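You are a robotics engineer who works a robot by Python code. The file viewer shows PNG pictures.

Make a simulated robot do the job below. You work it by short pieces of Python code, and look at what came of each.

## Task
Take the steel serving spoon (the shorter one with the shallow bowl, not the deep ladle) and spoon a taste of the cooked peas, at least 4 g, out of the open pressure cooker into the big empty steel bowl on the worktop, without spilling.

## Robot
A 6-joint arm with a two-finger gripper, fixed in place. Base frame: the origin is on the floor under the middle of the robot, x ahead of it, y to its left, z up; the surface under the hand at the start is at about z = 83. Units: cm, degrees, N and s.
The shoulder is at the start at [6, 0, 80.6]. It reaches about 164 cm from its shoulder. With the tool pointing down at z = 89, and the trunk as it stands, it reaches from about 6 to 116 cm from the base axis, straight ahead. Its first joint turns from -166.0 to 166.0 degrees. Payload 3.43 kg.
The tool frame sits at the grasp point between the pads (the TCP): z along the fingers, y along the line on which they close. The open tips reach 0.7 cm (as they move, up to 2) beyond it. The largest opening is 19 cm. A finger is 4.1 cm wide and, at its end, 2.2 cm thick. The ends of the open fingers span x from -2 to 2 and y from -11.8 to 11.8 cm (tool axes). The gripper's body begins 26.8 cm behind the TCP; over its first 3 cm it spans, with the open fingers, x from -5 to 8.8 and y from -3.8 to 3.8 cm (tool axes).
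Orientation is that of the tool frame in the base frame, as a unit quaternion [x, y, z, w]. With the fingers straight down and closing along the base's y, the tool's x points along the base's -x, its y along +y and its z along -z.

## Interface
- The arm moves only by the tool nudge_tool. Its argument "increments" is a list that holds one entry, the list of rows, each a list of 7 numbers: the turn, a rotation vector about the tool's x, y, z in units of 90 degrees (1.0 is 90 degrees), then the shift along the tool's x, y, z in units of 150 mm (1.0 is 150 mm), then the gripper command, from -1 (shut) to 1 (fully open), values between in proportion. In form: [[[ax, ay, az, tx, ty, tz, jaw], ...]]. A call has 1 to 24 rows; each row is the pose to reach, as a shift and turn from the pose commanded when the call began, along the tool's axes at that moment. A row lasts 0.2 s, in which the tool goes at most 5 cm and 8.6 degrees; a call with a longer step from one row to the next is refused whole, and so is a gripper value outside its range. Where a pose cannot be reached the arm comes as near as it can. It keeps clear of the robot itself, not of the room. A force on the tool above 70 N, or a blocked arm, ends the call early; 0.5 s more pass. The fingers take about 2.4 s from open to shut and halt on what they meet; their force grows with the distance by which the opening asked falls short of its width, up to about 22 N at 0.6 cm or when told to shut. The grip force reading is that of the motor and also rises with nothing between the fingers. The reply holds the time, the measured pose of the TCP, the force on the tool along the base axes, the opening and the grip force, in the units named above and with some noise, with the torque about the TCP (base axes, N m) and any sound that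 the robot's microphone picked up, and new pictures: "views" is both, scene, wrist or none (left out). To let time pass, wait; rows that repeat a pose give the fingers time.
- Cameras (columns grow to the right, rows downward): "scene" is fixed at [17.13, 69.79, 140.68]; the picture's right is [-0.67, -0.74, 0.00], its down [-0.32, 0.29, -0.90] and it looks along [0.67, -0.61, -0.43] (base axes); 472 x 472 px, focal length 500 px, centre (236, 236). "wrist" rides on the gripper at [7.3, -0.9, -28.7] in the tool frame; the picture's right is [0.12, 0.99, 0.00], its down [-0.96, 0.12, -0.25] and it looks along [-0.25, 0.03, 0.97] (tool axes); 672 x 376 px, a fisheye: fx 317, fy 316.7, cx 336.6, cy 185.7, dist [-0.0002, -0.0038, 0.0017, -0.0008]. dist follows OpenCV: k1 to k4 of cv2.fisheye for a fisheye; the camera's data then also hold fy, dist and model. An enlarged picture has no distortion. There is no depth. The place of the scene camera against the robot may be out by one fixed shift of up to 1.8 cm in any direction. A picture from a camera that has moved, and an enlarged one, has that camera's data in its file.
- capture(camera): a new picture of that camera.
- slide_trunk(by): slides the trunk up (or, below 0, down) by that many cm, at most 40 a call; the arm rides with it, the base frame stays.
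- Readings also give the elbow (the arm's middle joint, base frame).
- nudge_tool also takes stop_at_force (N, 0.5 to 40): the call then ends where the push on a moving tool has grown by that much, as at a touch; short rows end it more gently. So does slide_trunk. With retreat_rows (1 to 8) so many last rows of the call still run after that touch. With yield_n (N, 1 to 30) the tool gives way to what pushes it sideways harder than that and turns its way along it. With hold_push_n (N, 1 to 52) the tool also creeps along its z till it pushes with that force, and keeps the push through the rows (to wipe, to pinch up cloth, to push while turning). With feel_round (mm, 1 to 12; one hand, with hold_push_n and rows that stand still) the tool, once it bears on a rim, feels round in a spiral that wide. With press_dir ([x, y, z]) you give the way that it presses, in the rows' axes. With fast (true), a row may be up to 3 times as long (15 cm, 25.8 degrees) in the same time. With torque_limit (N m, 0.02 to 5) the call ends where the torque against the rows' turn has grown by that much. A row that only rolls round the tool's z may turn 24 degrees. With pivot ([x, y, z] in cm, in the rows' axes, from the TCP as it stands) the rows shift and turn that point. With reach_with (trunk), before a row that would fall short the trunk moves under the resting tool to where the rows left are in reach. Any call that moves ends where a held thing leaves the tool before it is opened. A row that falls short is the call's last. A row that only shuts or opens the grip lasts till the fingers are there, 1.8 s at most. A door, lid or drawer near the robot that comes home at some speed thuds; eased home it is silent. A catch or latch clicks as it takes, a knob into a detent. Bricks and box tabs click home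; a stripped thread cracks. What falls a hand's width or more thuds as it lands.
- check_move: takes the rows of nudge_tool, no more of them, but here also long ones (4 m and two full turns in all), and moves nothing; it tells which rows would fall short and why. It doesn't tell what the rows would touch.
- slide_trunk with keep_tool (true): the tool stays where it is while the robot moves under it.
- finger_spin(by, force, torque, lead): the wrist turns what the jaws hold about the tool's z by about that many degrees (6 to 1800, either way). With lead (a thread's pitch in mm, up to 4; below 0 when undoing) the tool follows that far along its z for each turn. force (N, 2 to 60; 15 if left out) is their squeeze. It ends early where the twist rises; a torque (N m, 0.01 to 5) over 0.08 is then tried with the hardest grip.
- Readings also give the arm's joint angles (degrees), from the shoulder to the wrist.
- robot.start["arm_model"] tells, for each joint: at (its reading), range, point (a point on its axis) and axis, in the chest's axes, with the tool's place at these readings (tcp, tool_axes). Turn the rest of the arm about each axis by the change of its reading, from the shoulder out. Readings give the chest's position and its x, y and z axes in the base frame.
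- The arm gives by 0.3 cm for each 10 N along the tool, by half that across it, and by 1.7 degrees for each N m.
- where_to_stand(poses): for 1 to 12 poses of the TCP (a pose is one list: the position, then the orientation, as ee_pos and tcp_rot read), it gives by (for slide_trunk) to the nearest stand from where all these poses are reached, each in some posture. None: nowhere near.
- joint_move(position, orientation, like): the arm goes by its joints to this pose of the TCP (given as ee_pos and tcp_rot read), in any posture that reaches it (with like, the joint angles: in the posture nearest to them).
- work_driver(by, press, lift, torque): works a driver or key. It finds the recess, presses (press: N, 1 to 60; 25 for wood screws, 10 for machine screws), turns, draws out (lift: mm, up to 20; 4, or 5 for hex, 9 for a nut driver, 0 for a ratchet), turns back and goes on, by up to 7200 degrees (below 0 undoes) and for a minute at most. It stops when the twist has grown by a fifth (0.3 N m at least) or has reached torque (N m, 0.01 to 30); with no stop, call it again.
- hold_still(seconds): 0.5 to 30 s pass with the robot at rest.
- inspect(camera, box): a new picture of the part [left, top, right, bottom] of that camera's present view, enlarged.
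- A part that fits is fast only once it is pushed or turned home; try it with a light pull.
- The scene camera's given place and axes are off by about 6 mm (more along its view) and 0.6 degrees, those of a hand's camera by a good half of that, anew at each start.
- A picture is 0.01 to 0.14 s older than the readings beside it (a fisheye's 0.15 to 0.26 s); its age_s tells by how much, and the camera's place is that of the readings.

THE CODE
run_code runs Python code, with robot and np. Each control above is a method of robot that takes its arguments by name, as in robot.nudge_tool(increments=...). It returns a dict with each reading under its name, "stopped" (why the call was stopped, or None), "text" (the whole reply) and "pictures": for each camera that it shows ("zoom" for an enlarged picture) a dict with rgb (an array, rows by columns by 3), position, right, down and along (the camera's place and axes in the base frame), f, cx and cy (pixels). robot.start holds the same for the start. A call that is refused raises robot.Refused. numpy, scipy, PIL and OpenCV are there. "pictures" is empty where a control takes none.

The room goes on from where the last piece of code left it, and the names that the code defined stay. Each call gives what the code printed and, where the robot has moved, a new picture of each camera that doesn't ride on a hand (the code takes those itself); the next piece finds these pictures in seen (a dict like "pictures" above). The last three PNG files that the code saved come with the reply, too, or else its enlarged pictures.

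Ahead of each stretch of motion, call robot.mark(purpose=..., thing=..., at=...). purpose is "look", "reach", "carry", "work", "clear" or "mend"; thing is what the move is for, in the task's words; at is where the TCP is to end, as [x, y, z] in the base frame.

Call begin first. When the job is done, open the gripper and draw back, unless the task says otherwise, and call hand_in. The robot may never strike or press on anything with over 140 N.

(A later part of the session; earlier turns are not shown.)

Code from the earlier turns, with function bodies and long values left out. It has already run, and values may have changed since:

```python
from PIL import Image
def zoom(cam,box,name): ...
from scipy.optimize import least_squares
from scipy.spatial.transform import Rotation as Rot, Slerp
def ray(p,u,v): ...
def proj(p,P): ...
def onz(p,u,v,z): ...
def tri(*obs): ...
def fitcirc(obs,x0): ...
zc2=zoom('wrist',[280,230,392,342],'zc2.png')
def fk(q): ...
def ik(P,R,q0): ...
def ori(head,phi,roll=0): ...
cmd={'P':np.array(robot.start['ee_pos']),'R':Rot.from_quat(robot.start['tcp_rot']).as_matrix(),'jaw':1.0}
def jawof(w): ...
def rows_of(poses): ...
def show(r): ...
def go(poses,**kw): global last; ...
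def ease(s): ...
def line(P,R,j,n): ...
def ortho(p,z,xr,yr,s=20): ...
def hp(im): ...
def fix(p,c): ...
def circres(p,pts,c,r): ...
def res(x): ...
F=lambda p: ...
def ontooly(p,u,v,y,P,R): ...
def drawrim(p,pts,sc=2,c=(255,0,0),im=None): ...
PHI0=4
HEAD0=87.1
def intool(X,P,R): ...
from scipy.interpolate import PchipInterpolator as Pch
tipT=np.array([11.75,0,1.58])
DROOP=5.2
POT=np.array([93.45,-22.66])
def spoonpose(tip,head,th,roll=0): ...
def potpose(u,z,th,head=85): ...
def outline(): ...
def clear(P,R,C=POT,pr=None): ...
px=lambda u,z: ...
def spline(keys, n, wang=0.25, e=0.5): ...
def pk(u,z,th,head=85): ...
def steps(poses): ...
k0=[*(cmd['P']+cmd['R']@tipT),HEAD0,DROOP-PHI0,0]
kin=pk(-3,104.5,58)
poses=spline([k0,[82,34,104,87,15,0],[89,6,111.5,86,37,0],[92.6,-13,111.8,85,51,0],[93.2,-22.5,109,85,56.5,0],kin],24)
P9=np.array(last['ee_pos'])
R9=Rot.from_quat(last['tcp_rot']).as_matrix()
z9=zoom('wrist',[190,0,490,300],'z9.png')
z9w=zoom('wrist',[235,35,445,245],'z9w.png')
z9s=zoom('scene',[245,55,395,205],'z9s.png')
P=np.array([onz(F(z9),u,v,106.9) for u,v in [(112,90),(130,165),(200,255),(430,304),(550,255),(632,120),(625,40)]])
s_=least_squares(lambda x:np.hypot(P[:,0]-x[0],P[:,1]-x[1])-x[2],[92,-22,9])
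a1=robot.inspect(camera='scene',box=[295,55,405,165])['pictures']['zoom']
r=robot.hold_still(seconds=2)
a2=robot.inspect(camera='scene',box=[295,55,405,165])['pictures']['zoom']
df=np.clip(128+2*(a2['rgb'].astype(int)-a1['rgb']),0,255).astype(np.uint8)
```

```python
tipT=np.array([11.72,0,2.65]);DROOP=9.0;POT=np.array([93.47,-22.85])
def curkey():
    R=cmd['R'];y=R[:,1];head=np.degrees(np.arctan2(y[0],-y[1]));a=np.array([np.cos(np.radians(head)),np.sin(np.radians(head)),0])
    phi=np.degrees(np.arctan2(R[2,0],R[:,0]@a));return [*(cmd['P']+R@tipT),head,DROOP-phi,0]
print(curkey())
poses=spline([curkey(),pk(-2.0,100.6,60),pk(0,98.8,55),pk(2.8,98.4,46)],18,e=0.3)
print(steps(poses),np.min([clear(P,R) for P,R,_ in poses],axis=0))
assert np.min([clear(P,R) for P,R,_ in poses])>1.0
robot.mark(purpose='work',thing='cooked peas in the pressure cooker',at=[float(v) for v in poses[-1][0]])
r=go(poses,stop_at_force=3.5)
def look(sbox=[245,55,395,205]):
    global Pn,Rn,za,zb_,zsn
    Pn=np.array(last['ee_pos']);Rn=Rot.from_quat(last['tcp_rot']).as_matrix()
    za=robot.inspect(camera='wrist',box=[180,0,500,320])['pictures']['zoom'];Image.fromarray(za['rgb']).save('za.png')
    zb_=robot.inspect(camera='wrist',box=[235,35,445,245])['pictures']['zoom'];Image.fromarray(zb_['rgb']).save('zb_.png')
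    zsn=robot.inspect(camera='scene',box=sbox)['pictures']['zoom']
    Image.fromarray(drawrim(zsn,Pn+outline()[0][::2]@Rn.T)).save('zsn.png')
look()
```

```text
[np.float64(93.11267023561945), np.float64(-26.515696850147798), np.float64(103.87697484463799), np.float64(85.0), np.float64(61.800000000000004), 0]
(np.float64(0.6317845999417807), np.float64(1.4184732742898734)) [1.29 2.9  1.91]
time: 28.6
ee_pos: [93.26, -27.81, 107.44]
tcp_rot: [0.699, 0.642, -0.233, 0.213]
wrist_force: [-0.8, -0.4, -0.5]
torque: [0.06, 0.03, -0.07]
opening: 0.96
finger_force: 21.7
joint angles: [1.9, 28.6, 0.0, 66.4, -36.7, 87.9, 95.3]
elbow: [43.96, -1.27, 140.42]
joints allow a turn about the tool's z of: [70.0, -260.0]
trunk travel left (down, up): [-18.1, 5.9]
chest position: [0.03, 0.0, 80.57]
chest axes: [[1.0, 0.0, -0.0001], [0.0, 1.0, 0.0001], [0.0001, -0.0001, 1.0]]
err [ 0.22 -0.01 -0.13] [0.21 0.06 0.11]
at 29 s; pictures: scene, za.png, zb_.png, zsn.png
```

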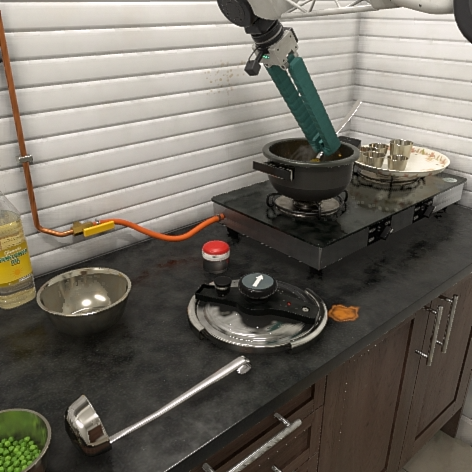

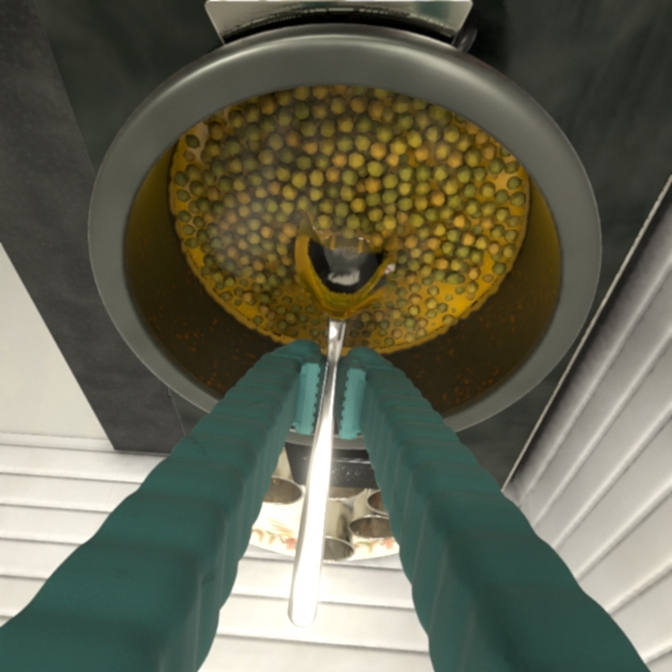

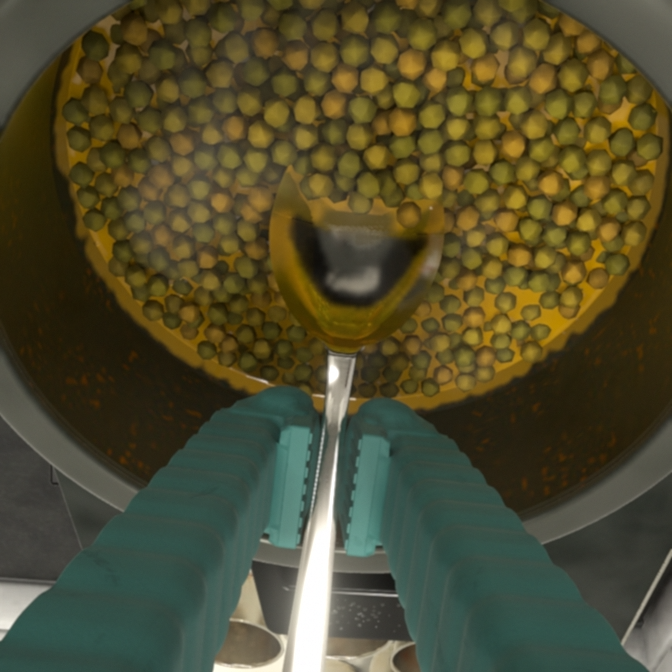

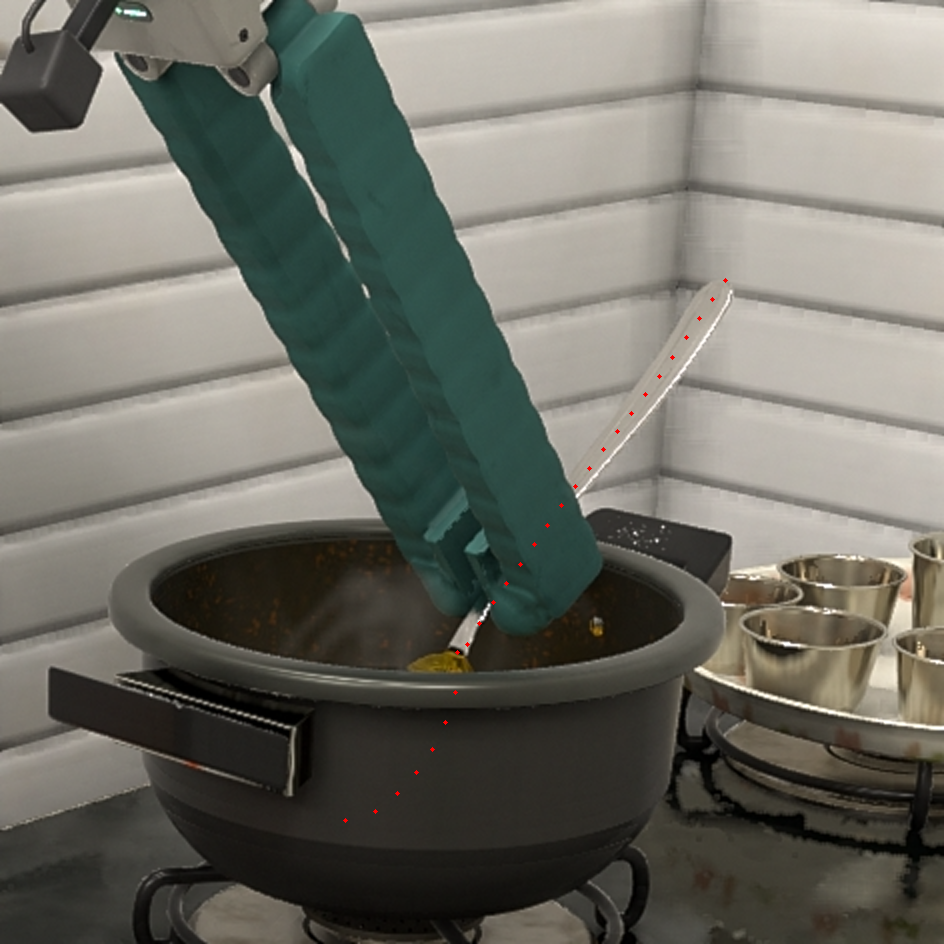

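```python
poses=spline([curkey(),pk(5.2,98.4,37.5),pk(7,99.2,30.5),pk(7.7,101.1,24),pk(7.5,104,16),pk(6.7,107,7),pk(6,110,-1)],24,e=0.3)
print(steps(poses),np.min([clear(P,R) for P,R,_ in poses],axis=0))
assert np.min([clear(P,R) for P,R,_ in poses])>0.9
robot.mark(purpose='work',thing='cooked peas in the pressure cooker',at=[float(v) for v in poses[-1][0]])
r=go(poses,stop_at_force=4)
look()
```

```text
(np.float64(0.4477953927901711), np.float64(2.3014214859339868)) [1.16 1.07 2.31]
time: 34.5
ee_pos: [93.22, -28.83, 110.52]
tcp_rot: [0.733, 0.675, 0.063, -0.06]
wrist_force: [-0.7, 0.1, -0.7]
torque: [-0.07, 0.02, 0.05]
opening: 0.96
finger_force: 22.6
joint angles: [22.5, 35.5, 0.0, 41.6, 9.8, 105.9, 74.6]
elbow: [47.66, -17.22, 135.4]
joints allow a turn about the tool's z of: [90.0, -240.0]
trunk travel left (down, up): [-18.1, 5.9]
chest position: [0.03, 0.0, 80.57]
chest axes: [[1.0, 0.0, -0.0002], [0.0, 1.0, 0.0001], [0.0002, -0.0001, 1.0]]
err [ 0.27 -0.   -0.05] [-0.01  0.17  0.3 ]
at 35 s; pictures: scene, za.png, zb_.png, zsn.png
```

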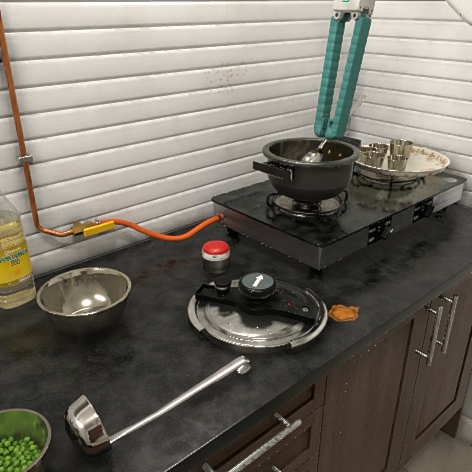

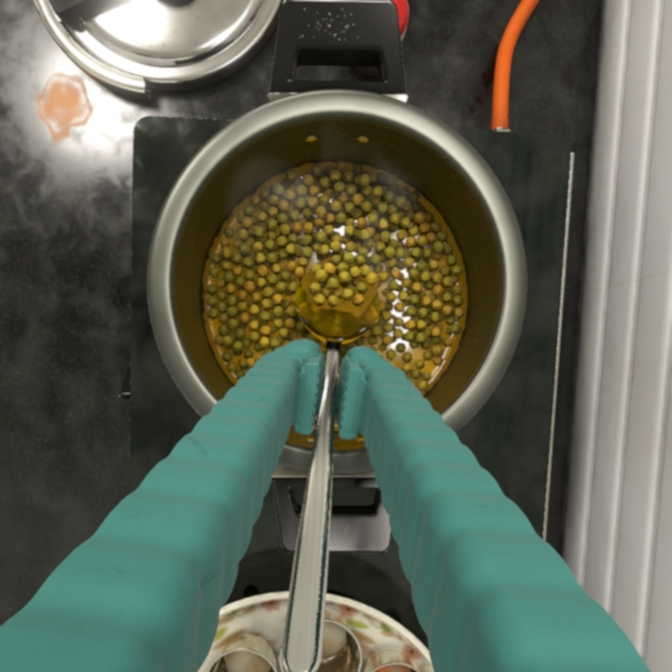

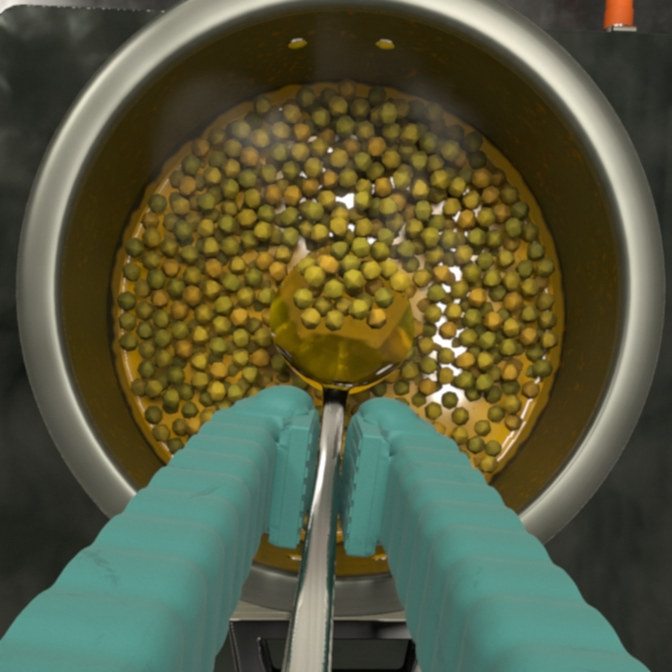

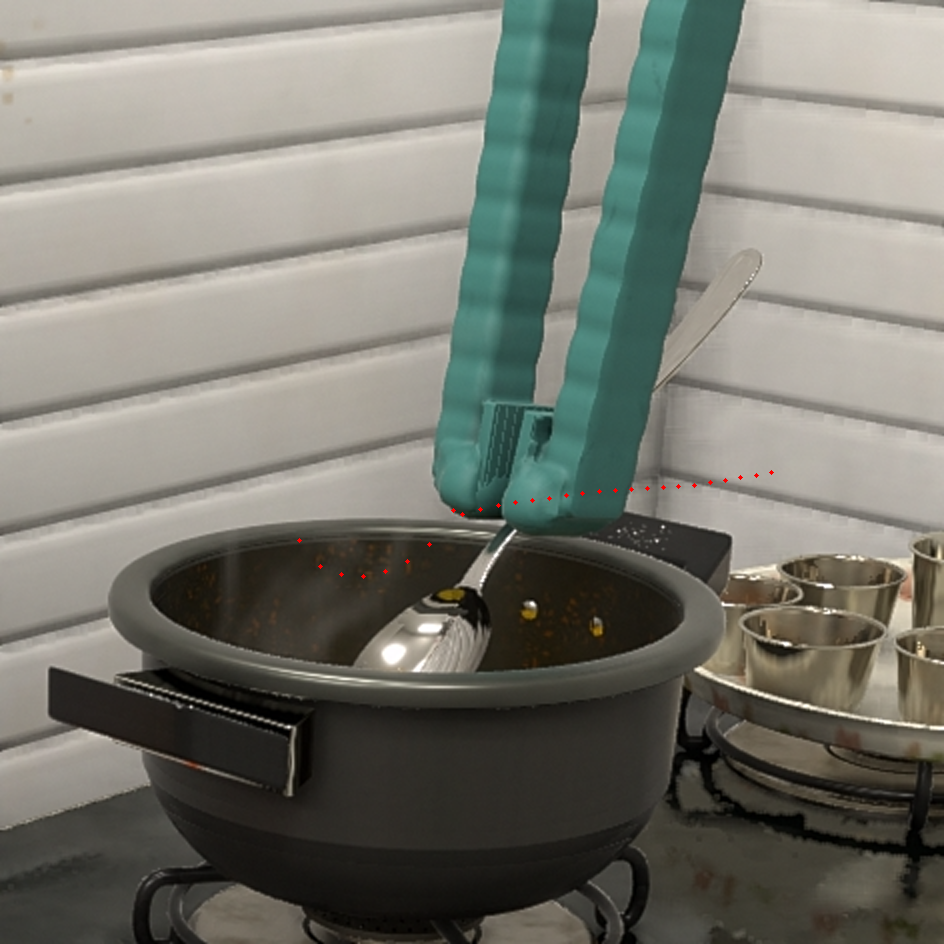

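```python
import time
t0=time.time()
r=robot.capture(camera='scene');print(r['text'],time.time()-t0)
r=robot.capture(camera='scene');print(r['text'])
for n,u,v in [('neck',468,585),('h',500,542),('h',670,362),('h',715,303),('end',755,250)]:
    print(n,*ontooly(zsn,u/2,v/2,0,Pn,Rn))
print(tri((F(zb_),335,394),(F(zsn),468/2,585/2)))
zq=zoom('wrist',[284,80,396,192],'zq.png')
zq2=zoom('scene',[290,90,369,169],'zq2.png')
Image.fromarray(zq2['rgb']).resize((944,944),Image.LANCZOS).save('zq2.png')
```

```text
taken 0.7927122116088867
taken
neck [ 93.44 -25.98 106.71] [ 2.16 -0.    4.24]
h [ 93.31 -27.61 108.16] [ 0.8  -0.    2.54]
h [ 92.59 -36.63 114.02] [-7.1 -0.  -4.8]
h [ 92.4  -39.01 116.06] [-9.09  0.   -7.22]
end [ 92.23 -41.13 117.91] [-10.87  -0.    -9.42]
(array([ 93.41, -26.1 , 106.69]), [0.1, 0.1])
zq.png (672, 672, 3) {'position': array([ 92.51, -26.45, 140.04]), 'right': array([1.  , 0.04, 0.02]), 'down': array([ 0.04, -1.  ,  0.08]), 'along': array([ 0.02, -0.08, -1.  ]), 'f': 1810.0, 'cx': 315.2, 'cy': 635.4, 'age_s': 0.195}
zq2.png (472, 472, 3) {'position': array([ 17.13,  69.79, 140.68]), 'right': array([-0.67, -0.74,  0.  ]), 'down': array([-0.32,  0.29, -0.9 ]), 'along': array([ 0.67, -0.61, -0.43]), 'f': 2986.3, 'cx': -322.6, 'cy': 872.3, 'age_s': 0.114}
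at 35 s; pictures: zq.png, zq2.png
```

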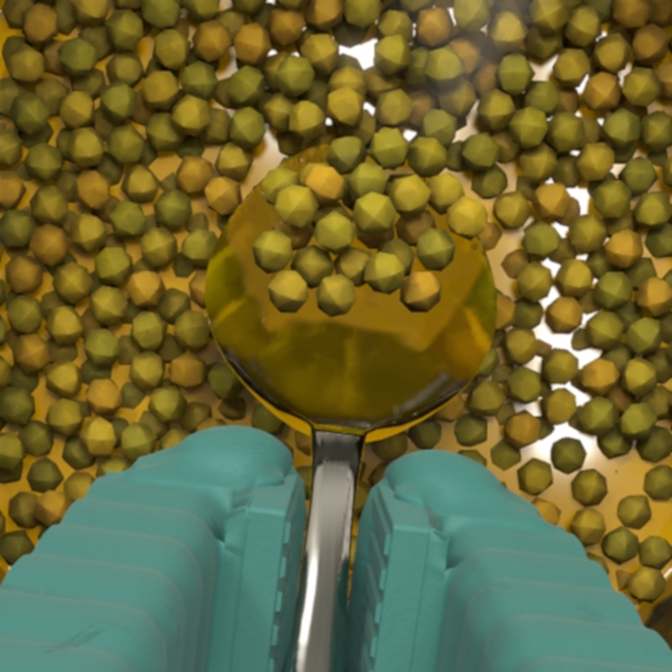

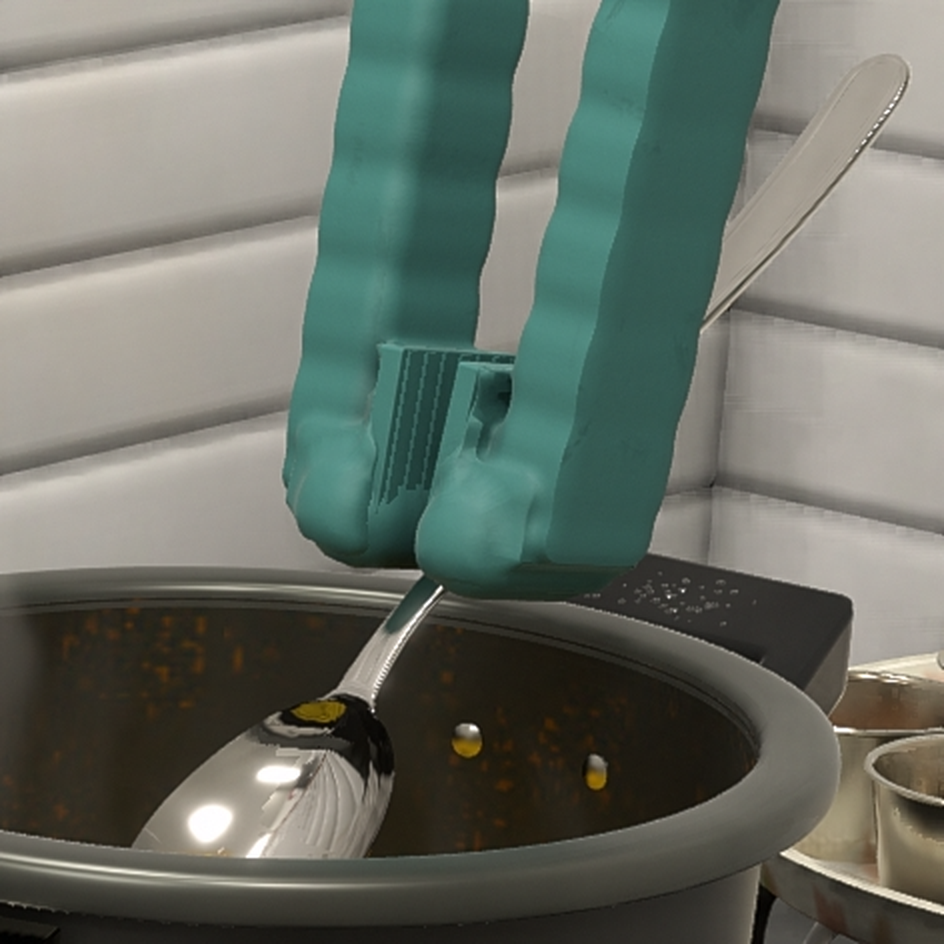

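```python
A85=np.array([np.cos(np.radians(85)),np.sin(np.radians(85)),0]);pivT=np.array([-0.85,0,0.6])
def uz(X): return np.array([(X[:2]-POT)@A85[:2],X[2]])
def pivpose(u,z,phi,j=-1,pt=None):
    R=ori(85,phi);return (np.r_[POT+A85[:2]*u,z]-R@(pivT if pt is None else pt),R,j)
s0_=np.r_[uz(cmd['P']+cmd['R']@pivT),10];print(s0_)
s1_=np.array([-4.4,105.5,-15])
poses=[pivpose(*(s0_+(s1_-s0_)*ease(i/14))) for i in range(1,15)]
robot.mark(purpose='mend',thing='steel serving spoon',at=[float(v) for v in poses[-1][0]])
r=go(poses,stop_at_force=3)
def look2(sbox=[280,105,375,200]):
    global Pn,Rn,zb_,zsn
    Pn=np.array(last['ee_pos']);Rn=Rot.from_quat(last['tcp_rot']).as_matrix()
    zb_=robot.inspect(camera='wrist',box=[235,35,445,245])['pictures']['zoom'];Image.fromarray(zb_['rgb']).save('zb_.png')
    zsn=robot.inspect(camera='scene',box=sbox)['pictures']['zoom']
    Image.fromarray(zsn['rgb']).resize((944,944),Image.LANCZOS).save('zsn.png')
za=robot.inspect(camera='wrist',box=[165,0,515,350])['pictures']['zoom'];Image.fromarray(za['rgb']).save('za.png')
look2()
```

```text
[ -6.74 109.84  10.  ]
time: 38.0
ee_pos: [93.4, -26.28, 105.76]
tcp_rot: [0.73, 0.671, -0.093, 0.087]
wrist_force: [0.0, -0.2, 1.0]
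torque: [0.06, -0.01, -0.02]
opening: 0.96
finger_force: 21.9
joint angles: [10.1, 29.0, 0.0, 59.9, -14.6, 89.7, 84.6]
elbow: [43.86, -6.76, 140.39]
joints allow a turn about the tool's z of: [80.0, -250.0]
trunk travel left (down, up): [-18.1, 5.9]
chest position: [0.03, 0.01, 80.57]
chest axes: [[1.0, 0.0, -0.0001], [0.0, 1.0, 0.0], [0.0001, 0.0, 1.0]]
err [ 0.23 -0.02 -0.1 ] [ 0.35 -0.16  0.19]
at 40 s; pictures: scene, za.png, zb_.png, zsn.png
```

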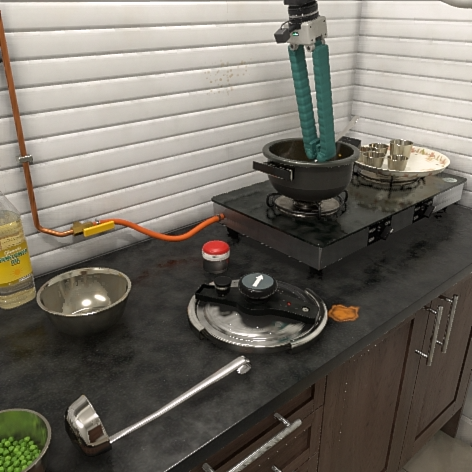

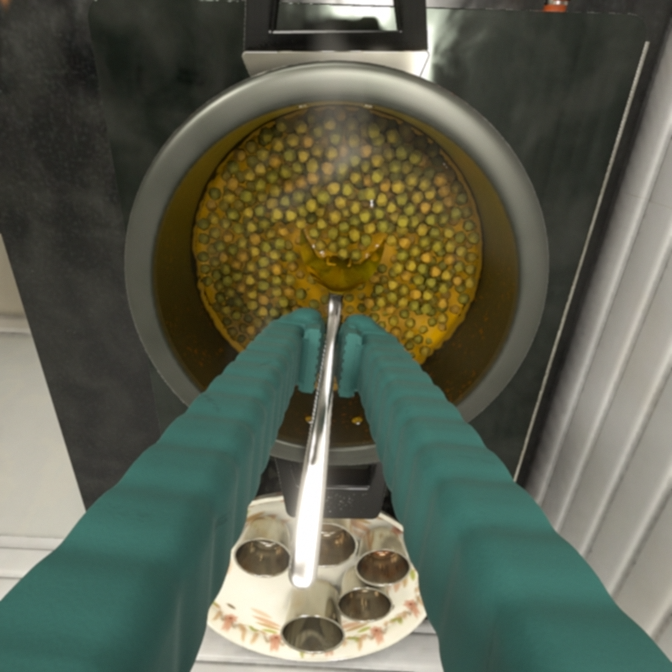

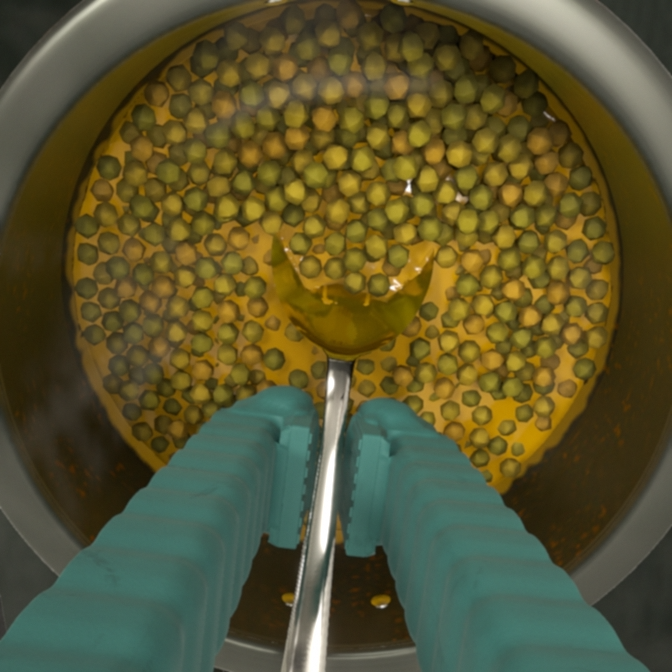

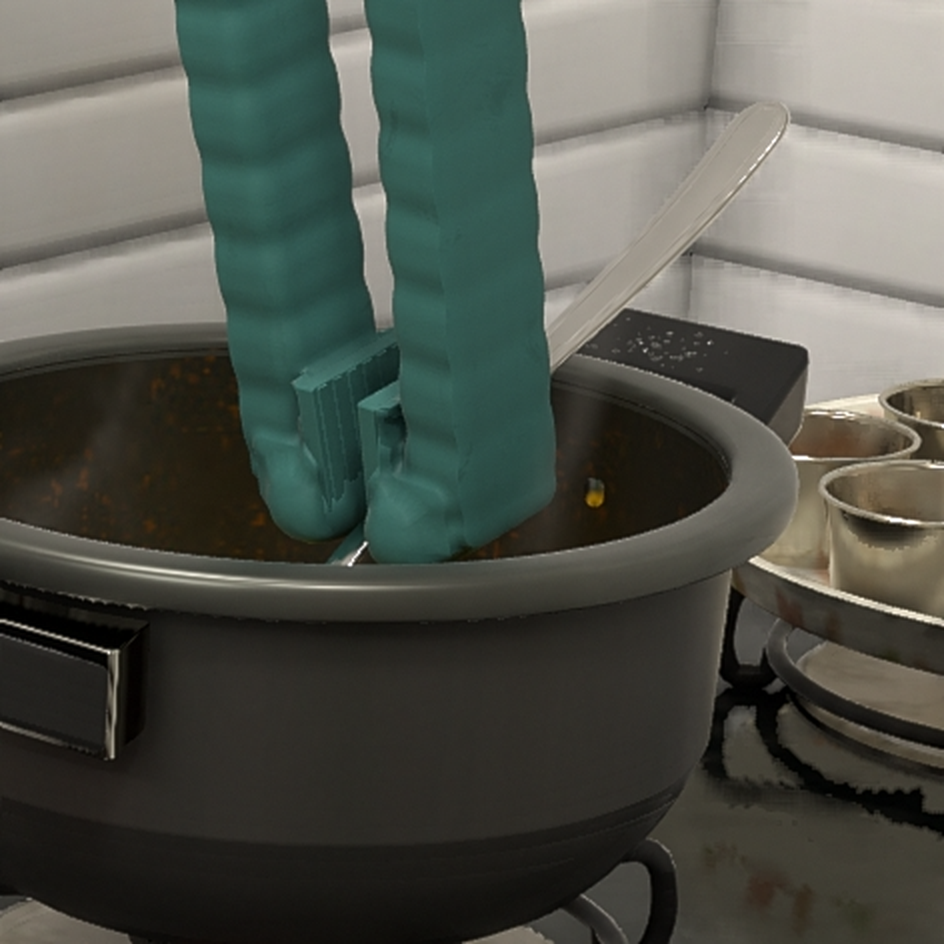

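```python
for n,u,v in [('h',345,555),('h',560,345),('h',630,268),('h',700,195),('end',778,104)]:
    X,t=ontooly(zsn,u/2,v/2,0,Pn,Rn);print(n,uz(X),t)
X,e=tri((F(za),302,587),(F(zsn),778/2,104/2));print(uz(X),intool(X,Pn,Rn),e)
piv=Pn+Rn@pivT;print('pivot',uz(piv))
# neck: on the wrist ray, 4.65 from the pivot
o,d=ray(F(zb_),340,359)
for t in np.arange(30,34,.4):
    X=o+d*t;print(uz(X),round(np.linalg.norm(X-piv),2),intool(X,Pn,Rn))
```

```text
h [ -1.79 103.69] [2.1  0.   1.59]
h [ -9.   107.86] [-5.93 -0.   -0.62]
h [-11.37 109.47] [-8.63 -0.   -1.58]
h [-13.78 110.99] [-11.34  -0.    -2.45]
end [-16.45 112.96] [-14.42   0.    -3.67]
[-16.32 112.97] [-14.3   -0.08  -3.72] [0.02, 0.02]
pivot [ -4.4  105.39]
[ -0.38 103.57] 4.42 [ 3.5  -0.09  1.35]
[ -0.52 103.19] 4.46 [ 3.46 -0.08  1.75]
[ -0.66 102.82] 4.53 [ 3.41 -0.07  2.15]
[ -0.81 102.45] 4.64 [ 3.37 -0.05  2.54]
[ -0.95 102.08] 4.78 [ 3.32 -0.04  2.94]
[ -1.1 101.7] 4.95 [ 3.28 -0.03  3.34]
[ -1.24 101.33] 5.15 [ 3.23 -0.02  3.73]
[ -1.38 100.96] 5.36 [ 3.19 -0.01  4.13]
[ -1.53 100.58] 5.6 [ 3.14 -0.    4.53]
[ -1.67 100.21] 5.86 [3.1  0.01 4.93]
at 40 s; pictures: none, as the robot has not moved
```

```python
poses=[pivpose(-4.55,105.25,-16.5),pivpose(-4.72,105.05,-18),pivpose(-4.85,104.9,-19)]
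poses+=[pivpose(-4.85,104.9,-19,jawof(1.9))]*3
Pa,Ra,_=poses[-1];Pb,Rb,_=pivpose(-3.9,104.2,-24,pt=np.array([0,0,-0.9]))
sl=Slerp([0,1],Rot.from_matrix([Ra,Rb]))
poses+=[(Pa+(Pb-Pa)*s,sl(s).as_matrix(),jawof(1.9)) for s in (.2,.45,.7,.9,1)]
robot.mark(purpose='mend',thing='steel serving spoon',at=[float(v) for v in Pb])
r=go(poses,stop_at_force=4)
za=robot.inspect(camera='wrist',box=[165,0,515,350])['pictures']['zoom'];Image.fromarray(za['rgb']).save('za.png')
look2()
```

```text
time: 44.1
ee_pos: [93.31, -26.96, 103.36]
tcp_rot: [0.72, 0.662, -0.152, 0.141]
wrist_force: [-0.1, -0.5, 0.0]
torque: [-0.02, 0.0, 0.02]
opening: 1.84
finger_force: 0.0
joint angles: [6.6, 28.5, 0.0, 65.9, -24.0, 85.3, 90.2]
elbow: [43.76, -4.14, 140.76]
joints allow a turn about the tool's z of: [80.0, -260.0]
trunk travel left (down, up): [-18.1, 5.9]
chest position: [0.03, 0.01, 80.57]
chest axes: [[1.0, 0.0, -0.0001], [0.0, 1.0, 0.0], [0.0001, 0.0, 1.0]]
err [ 0.21  0.14 -0.02] [ 0.06 -0.11  0.22]
at 45 s; pictures: scene, za.png, zb_.png, zsn.png
```

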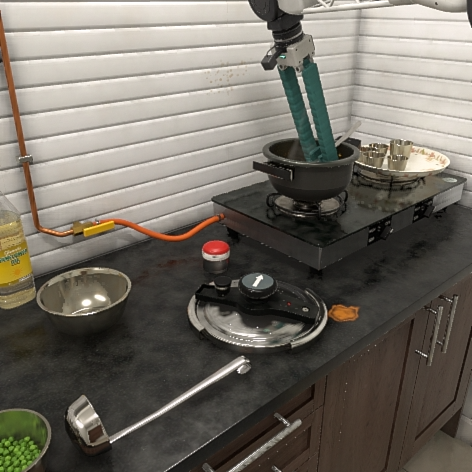

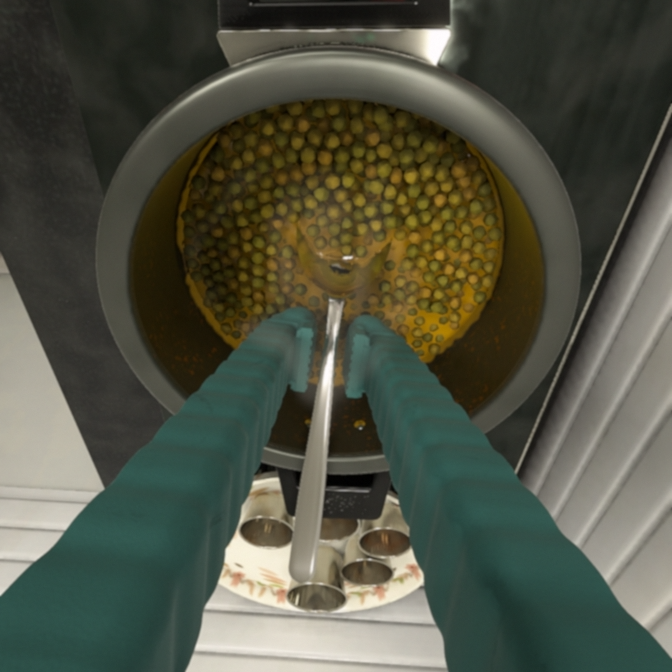

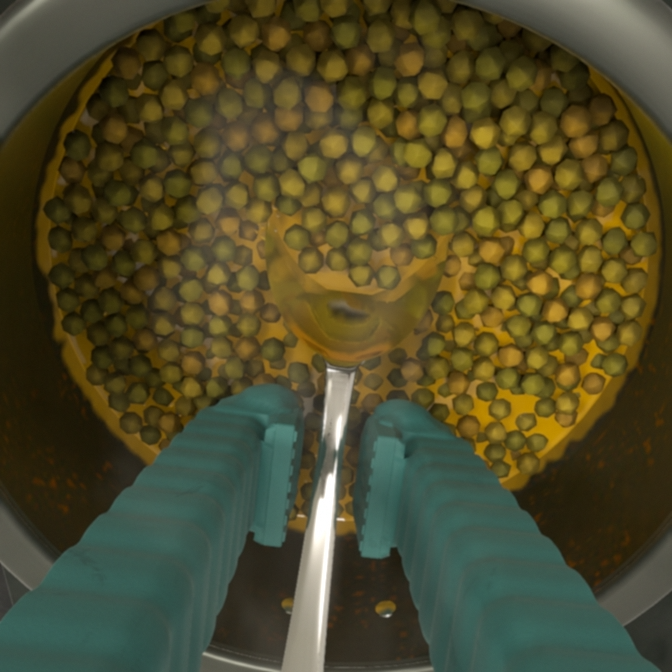

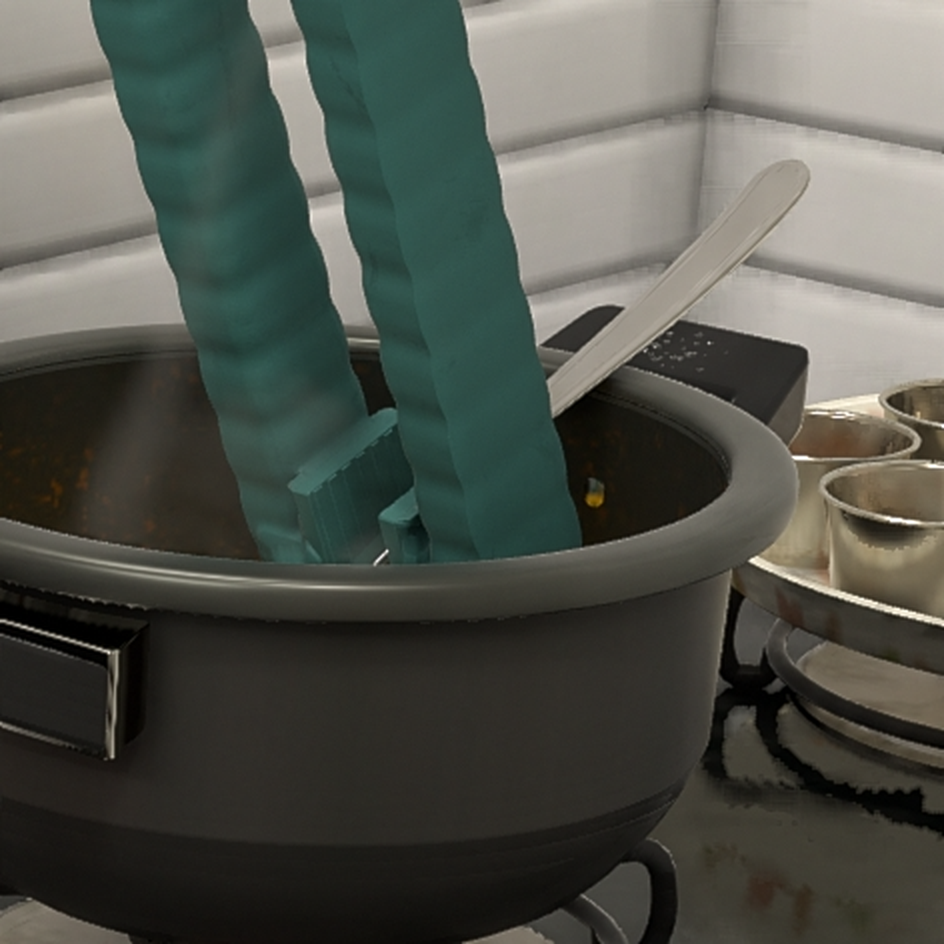

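```python
ts=[]
for n,u,v in [('h',378,548),('h',560,390),('h',640,322),('h',720,250),('end',801,162)]:
    X,t=ontooly(zsn,u/2,v/2,0,Pn,Rn);print(n,uz(X),t);ts.append(t)
assert -1.8<ts[0][2]<-0.3
robot.mark(purpose='mend',thing='steel serving spoon',at=[float(v) for v in Pb])
r=go([(Pb,Rb,jawof(w)) for w in (1.35,0,0,0)])
za=robot.inspect(camera='wrist',box=[165,0,515,350])['pictures']['zoom'];Image.fromarray(za['rgb']).save('za.png')
look2()
```

```text
h [ -2.91 103.67] [ 0.97  0.   -0.77]
h [ -9.11 106.69] [-5.92  0.   -1.01]
h [-11.91 108.  ] [-9.01  0.   -1.08]
h [-14.73 109.45] [-12.18   0.    -1.25]
end [-17.56 111.33] [-15.53   0.    -1.82]
time: 46.6
ee_pos: [93.34, -26.96, 103.41]
tcp_rot: [0.72, 0.662, -0.152, 0.141]
wrist_force: [0.3, 0.9, -0.2]
mean force: [0.0, -0.02, -0.01]
torque: [-0.07, 0.01, 0.01]
opening: 0.58
finger_force: 20.6
joint angles: [6.6, 28.5, 0.0, 65.9, -24.0, 85.4, 90.2]
elbow: [43.49, -4.56, 140.4]
joints allow a turn about the tool's z of: [80.0, -260.0]
trunk travel left (down, up): [-18.1, 5.9]
chest position: [0.03, 0.01, 80.57]
chest axes: [[1.0, 0.0, -0.0001], [0.0, 1.0, 0.0], [0.0001, 0.0, 1.0]]
err [0.24 0.14 0.03] [ 0.06 -0.11  0.22]
at 47 s; pictures: scene, za.png, zb_.png, zsn.png
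```

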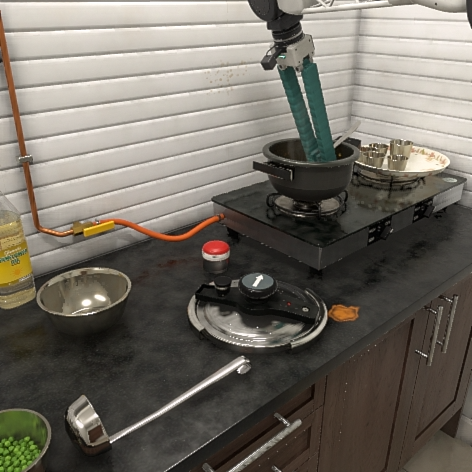

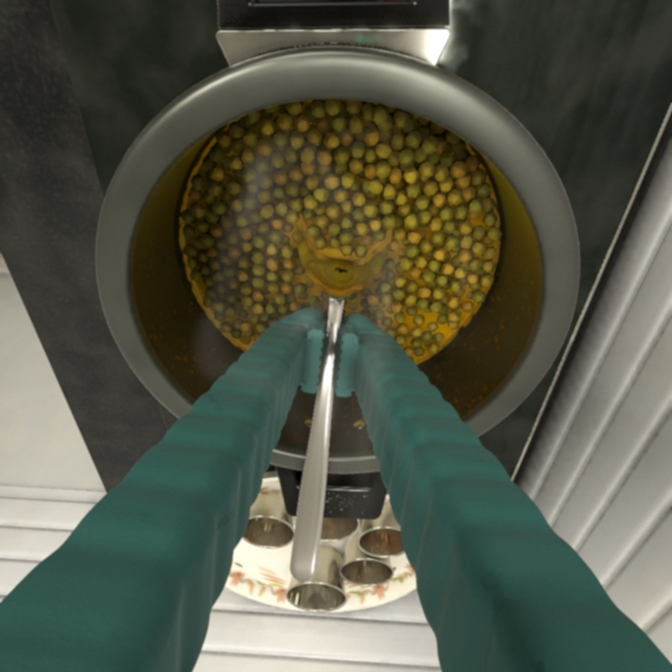

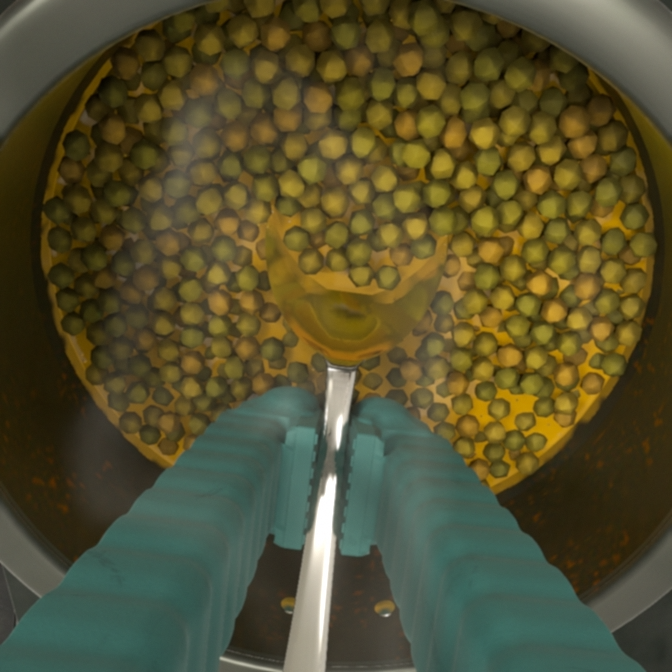

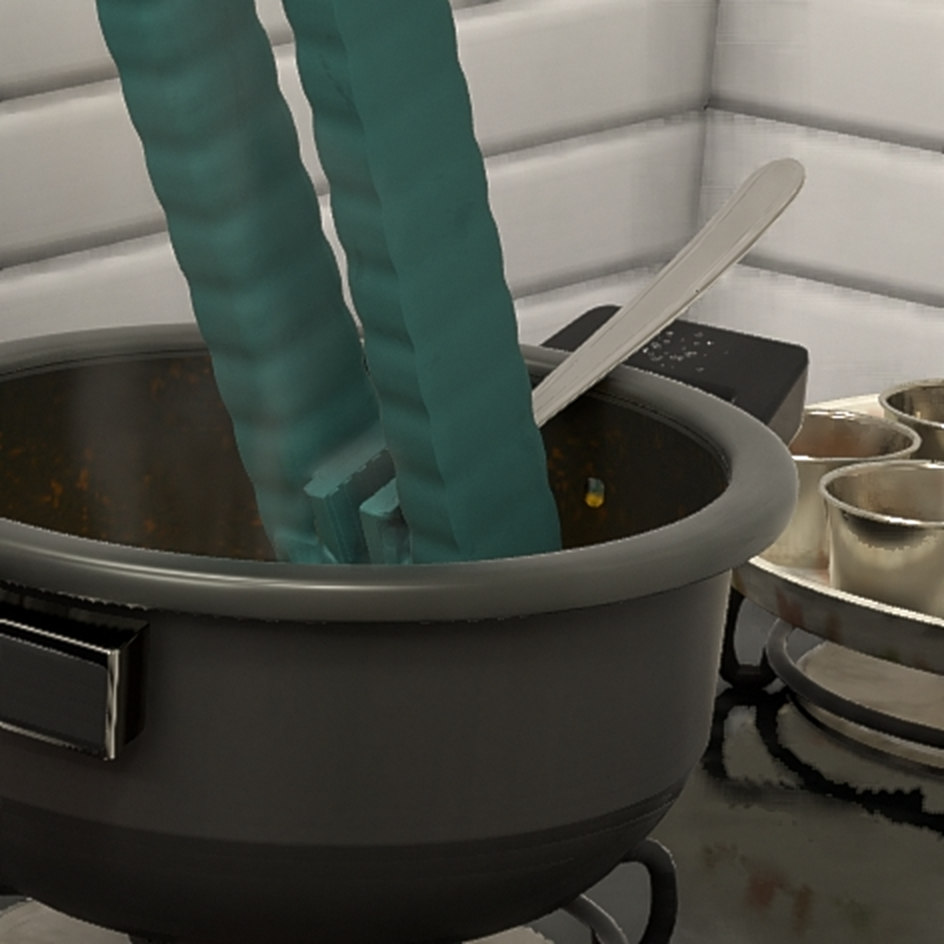

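```python
tipT=np.array([11.35,0,1.05]);DROOP=8.0
print(curkey(),uz(np.array(curkey()[:3])))
poses=spline([curkey(),pk(6.1,99.8,31),pk(6.5,102.2,27),pk(6.6,104.5,18),pk(6.3,107,8),pk(6,109.8,-2)],24,e=0.4)
print(steps(poses),np.array([clear(P,R) for P,R,_ in poses]).T)
robot.mark(purpose='work',thing='cooked peas in the pressure cooker',at=[float(v) for v in poses[-1][0]])
r=go(poses,stop_at_force=5)
look([270,85,385,200])
```

```text
[np.float64(93.9646615248893), np.float64(-17.195992898351523), np.float64(97.8021254586866), np.float64(85.0), np.float64(32.0), 0] [ 5.68 97.8 ]
(np.float64(0.4860552895290555), np.float64(2.3039340992931066)) [[0.85 1.3  1.79 2.33 2.89 3.24 3.45 3.49 3.53 3.57 3.57 3.57 3.59 3.65
  3.74 3.83 3.92 4.02 4.16 4.35 4.55 4.77 4.98 5.18]
 [0.27 0.65 1.06 1.48 1.86 2.2  2.47 2.64 2.69 2.59 2.41 2.24 2.12 1.98
  1.85 1.74 1.66 1.6  1.55 1.52 1.5  1.49 1.49 1.4 ]
 [2.79 2.9  2.99 3.07 3.14 3.2  3.23 3.22 3.14 3.04 2.93 2.82 2.72 2.61
  2.48 2.37 2.29 2.25 2.22 2.21 2.22 2.23 2.25 2.28]]
time: 52.0
ee_pos: [93.14, -28.08, 108.89]
tcp_rot: [0.735, 0.673, 0.065, -0.061]
wrist_force: [0.5, -0.5, -1.6]
torque: [-0.04, 0.03, 0.03]
opening: 0.58
finger_force: 20.3
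joint angles: [22.3, 34.4, 0.0, 45.7, 10.0, 102.8, 74.6]
elbow: [46.6, -16.85, 136.21]
joints allow a turn about the tool's z of: [90.0, -240.0]
trunk travel left (down, up): [-18.1, 5.9]
chest position: [0.03, 0.0, 80.58]
chest axes: [[1.0, 0.0, -0.0001], [0.0, 1.0, 0.0001], [0.0001, -0.0001, 1.0]]
err [0.14 0.11 0.03] [ 0.23  0.1  -0.03]
at 52 s; pictures: scene, za.png, zb_.png, zsn.png
```

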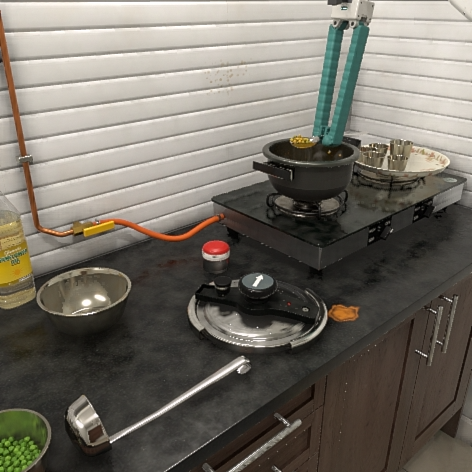

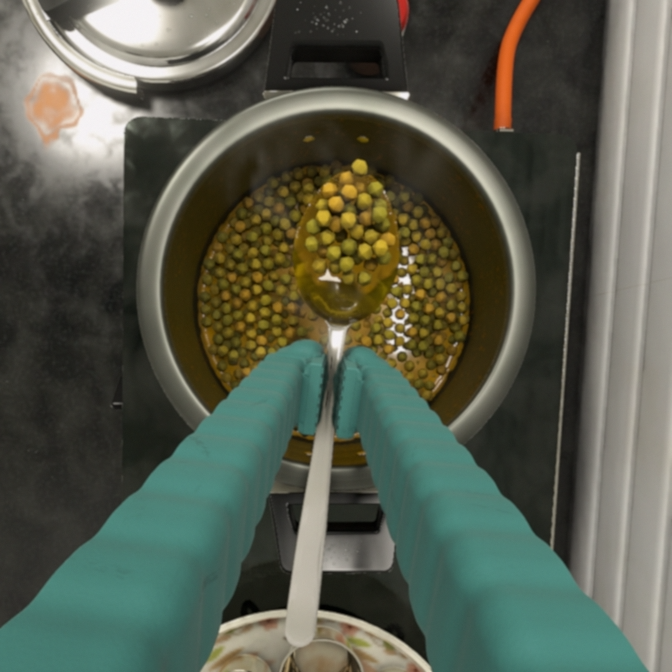

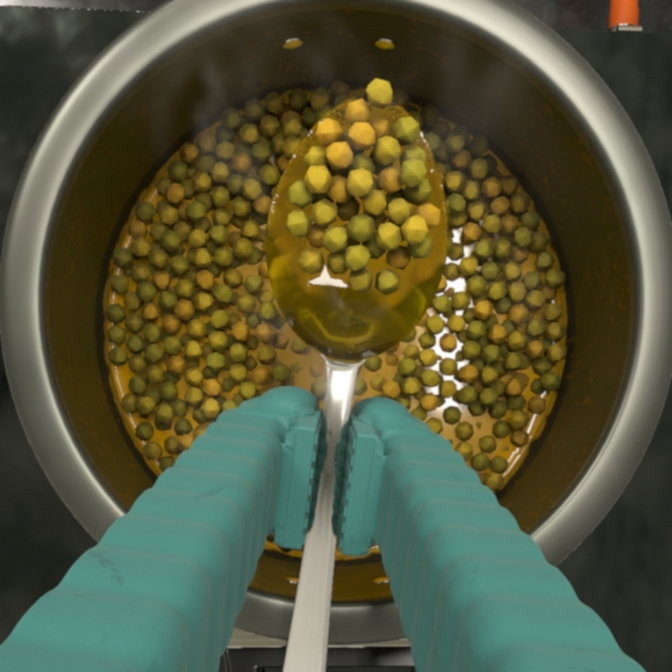

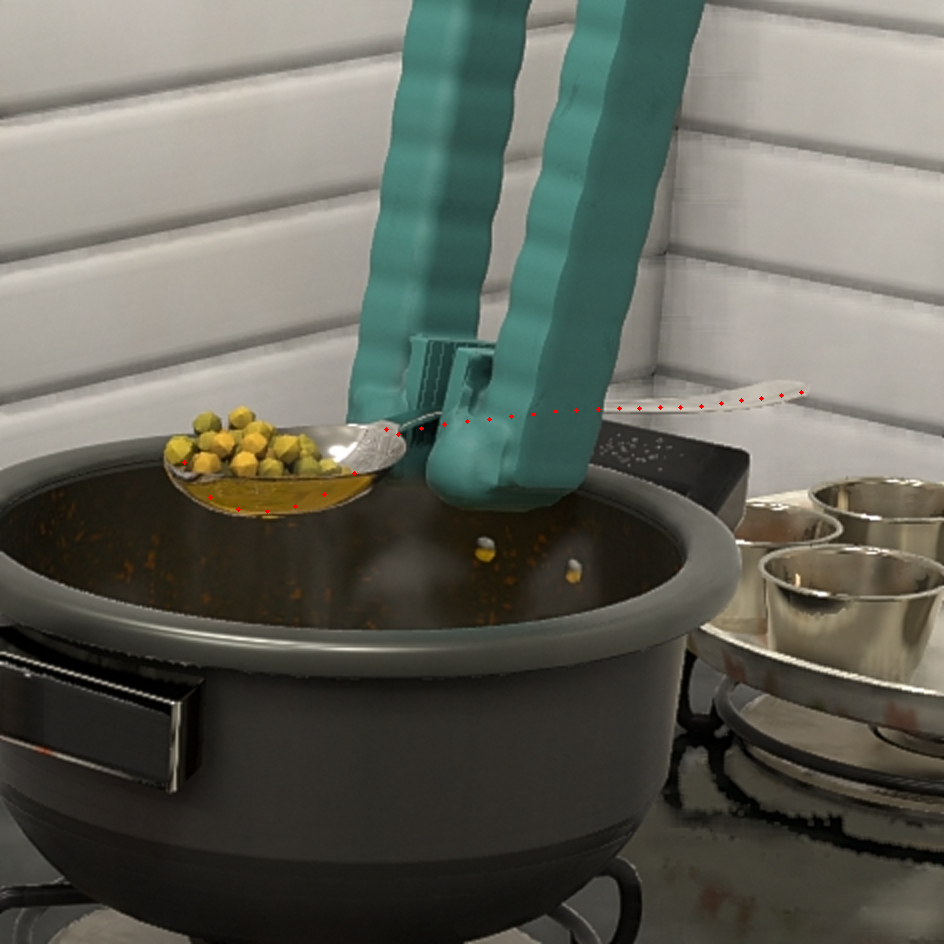

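```python
zq=zoom('wrist',[290,50,402,162],'zq.png')
zq2=zoom('scene',[283,120,327,164],'zq2.png')
Image.fromarray(zq2['rgb']).resize((944,944),Image.LANCZOS).save('zq2.png')
print(tri((F(zb_),379,91),(F(zsn),179/2,450/2)))
print(tri((F(zb_),343,363),(F(zsn),392/2,430/2)))
for n,u,v in [('tip',175,466),('neck',392,430),('end',808,387)]:
    print(n,*ontooly(zsn,u/2,v/2,0,Pn,Rn))
```

```text
zq.png (672, 672, 3) {'position': array([ 92.49, -25.97, 138.31]), 'right': array([1.  , 0.03, 0.02]), 'down': array([ 0.03, -1.  ,  0.07]), 'along': array([ 0.02, -0.07, -1.  ]), 'f': 1726.9, 'cx': 279.5, 'cy': 801.5, 'age_s': 0.201}
zq2.png (472, 472, 3) {'position': array([ 17.13,  69.79, 140.68]), 'right': array([-0.67, -0.74,  0.  ]), 'down': array([-0.32,  0.29, -0.9 ]), 'along': array([ 0.67, -0.61, -0.43]), 'f': 5361.8, 'cx': -504.2, 'cy': 1244.4, 'age_s': 0.119}
(array([ 94.27, -16.64, 110.23]), [0.03, 0.03])
(array([ 93.4 , -24.81, 109.58]), [0.13, 0.13])
tip [ 94.17 -16.43 109.81] [11.68  0.    1.17]
neck [ 93.41 -25.03 109.52] [ 3.12 -0.   -0.08]
end [ 91.75 -43.81 108.03] [-15.7    0.    -1.95]
at 52 s; pictures: zq.png, zq2.png
```

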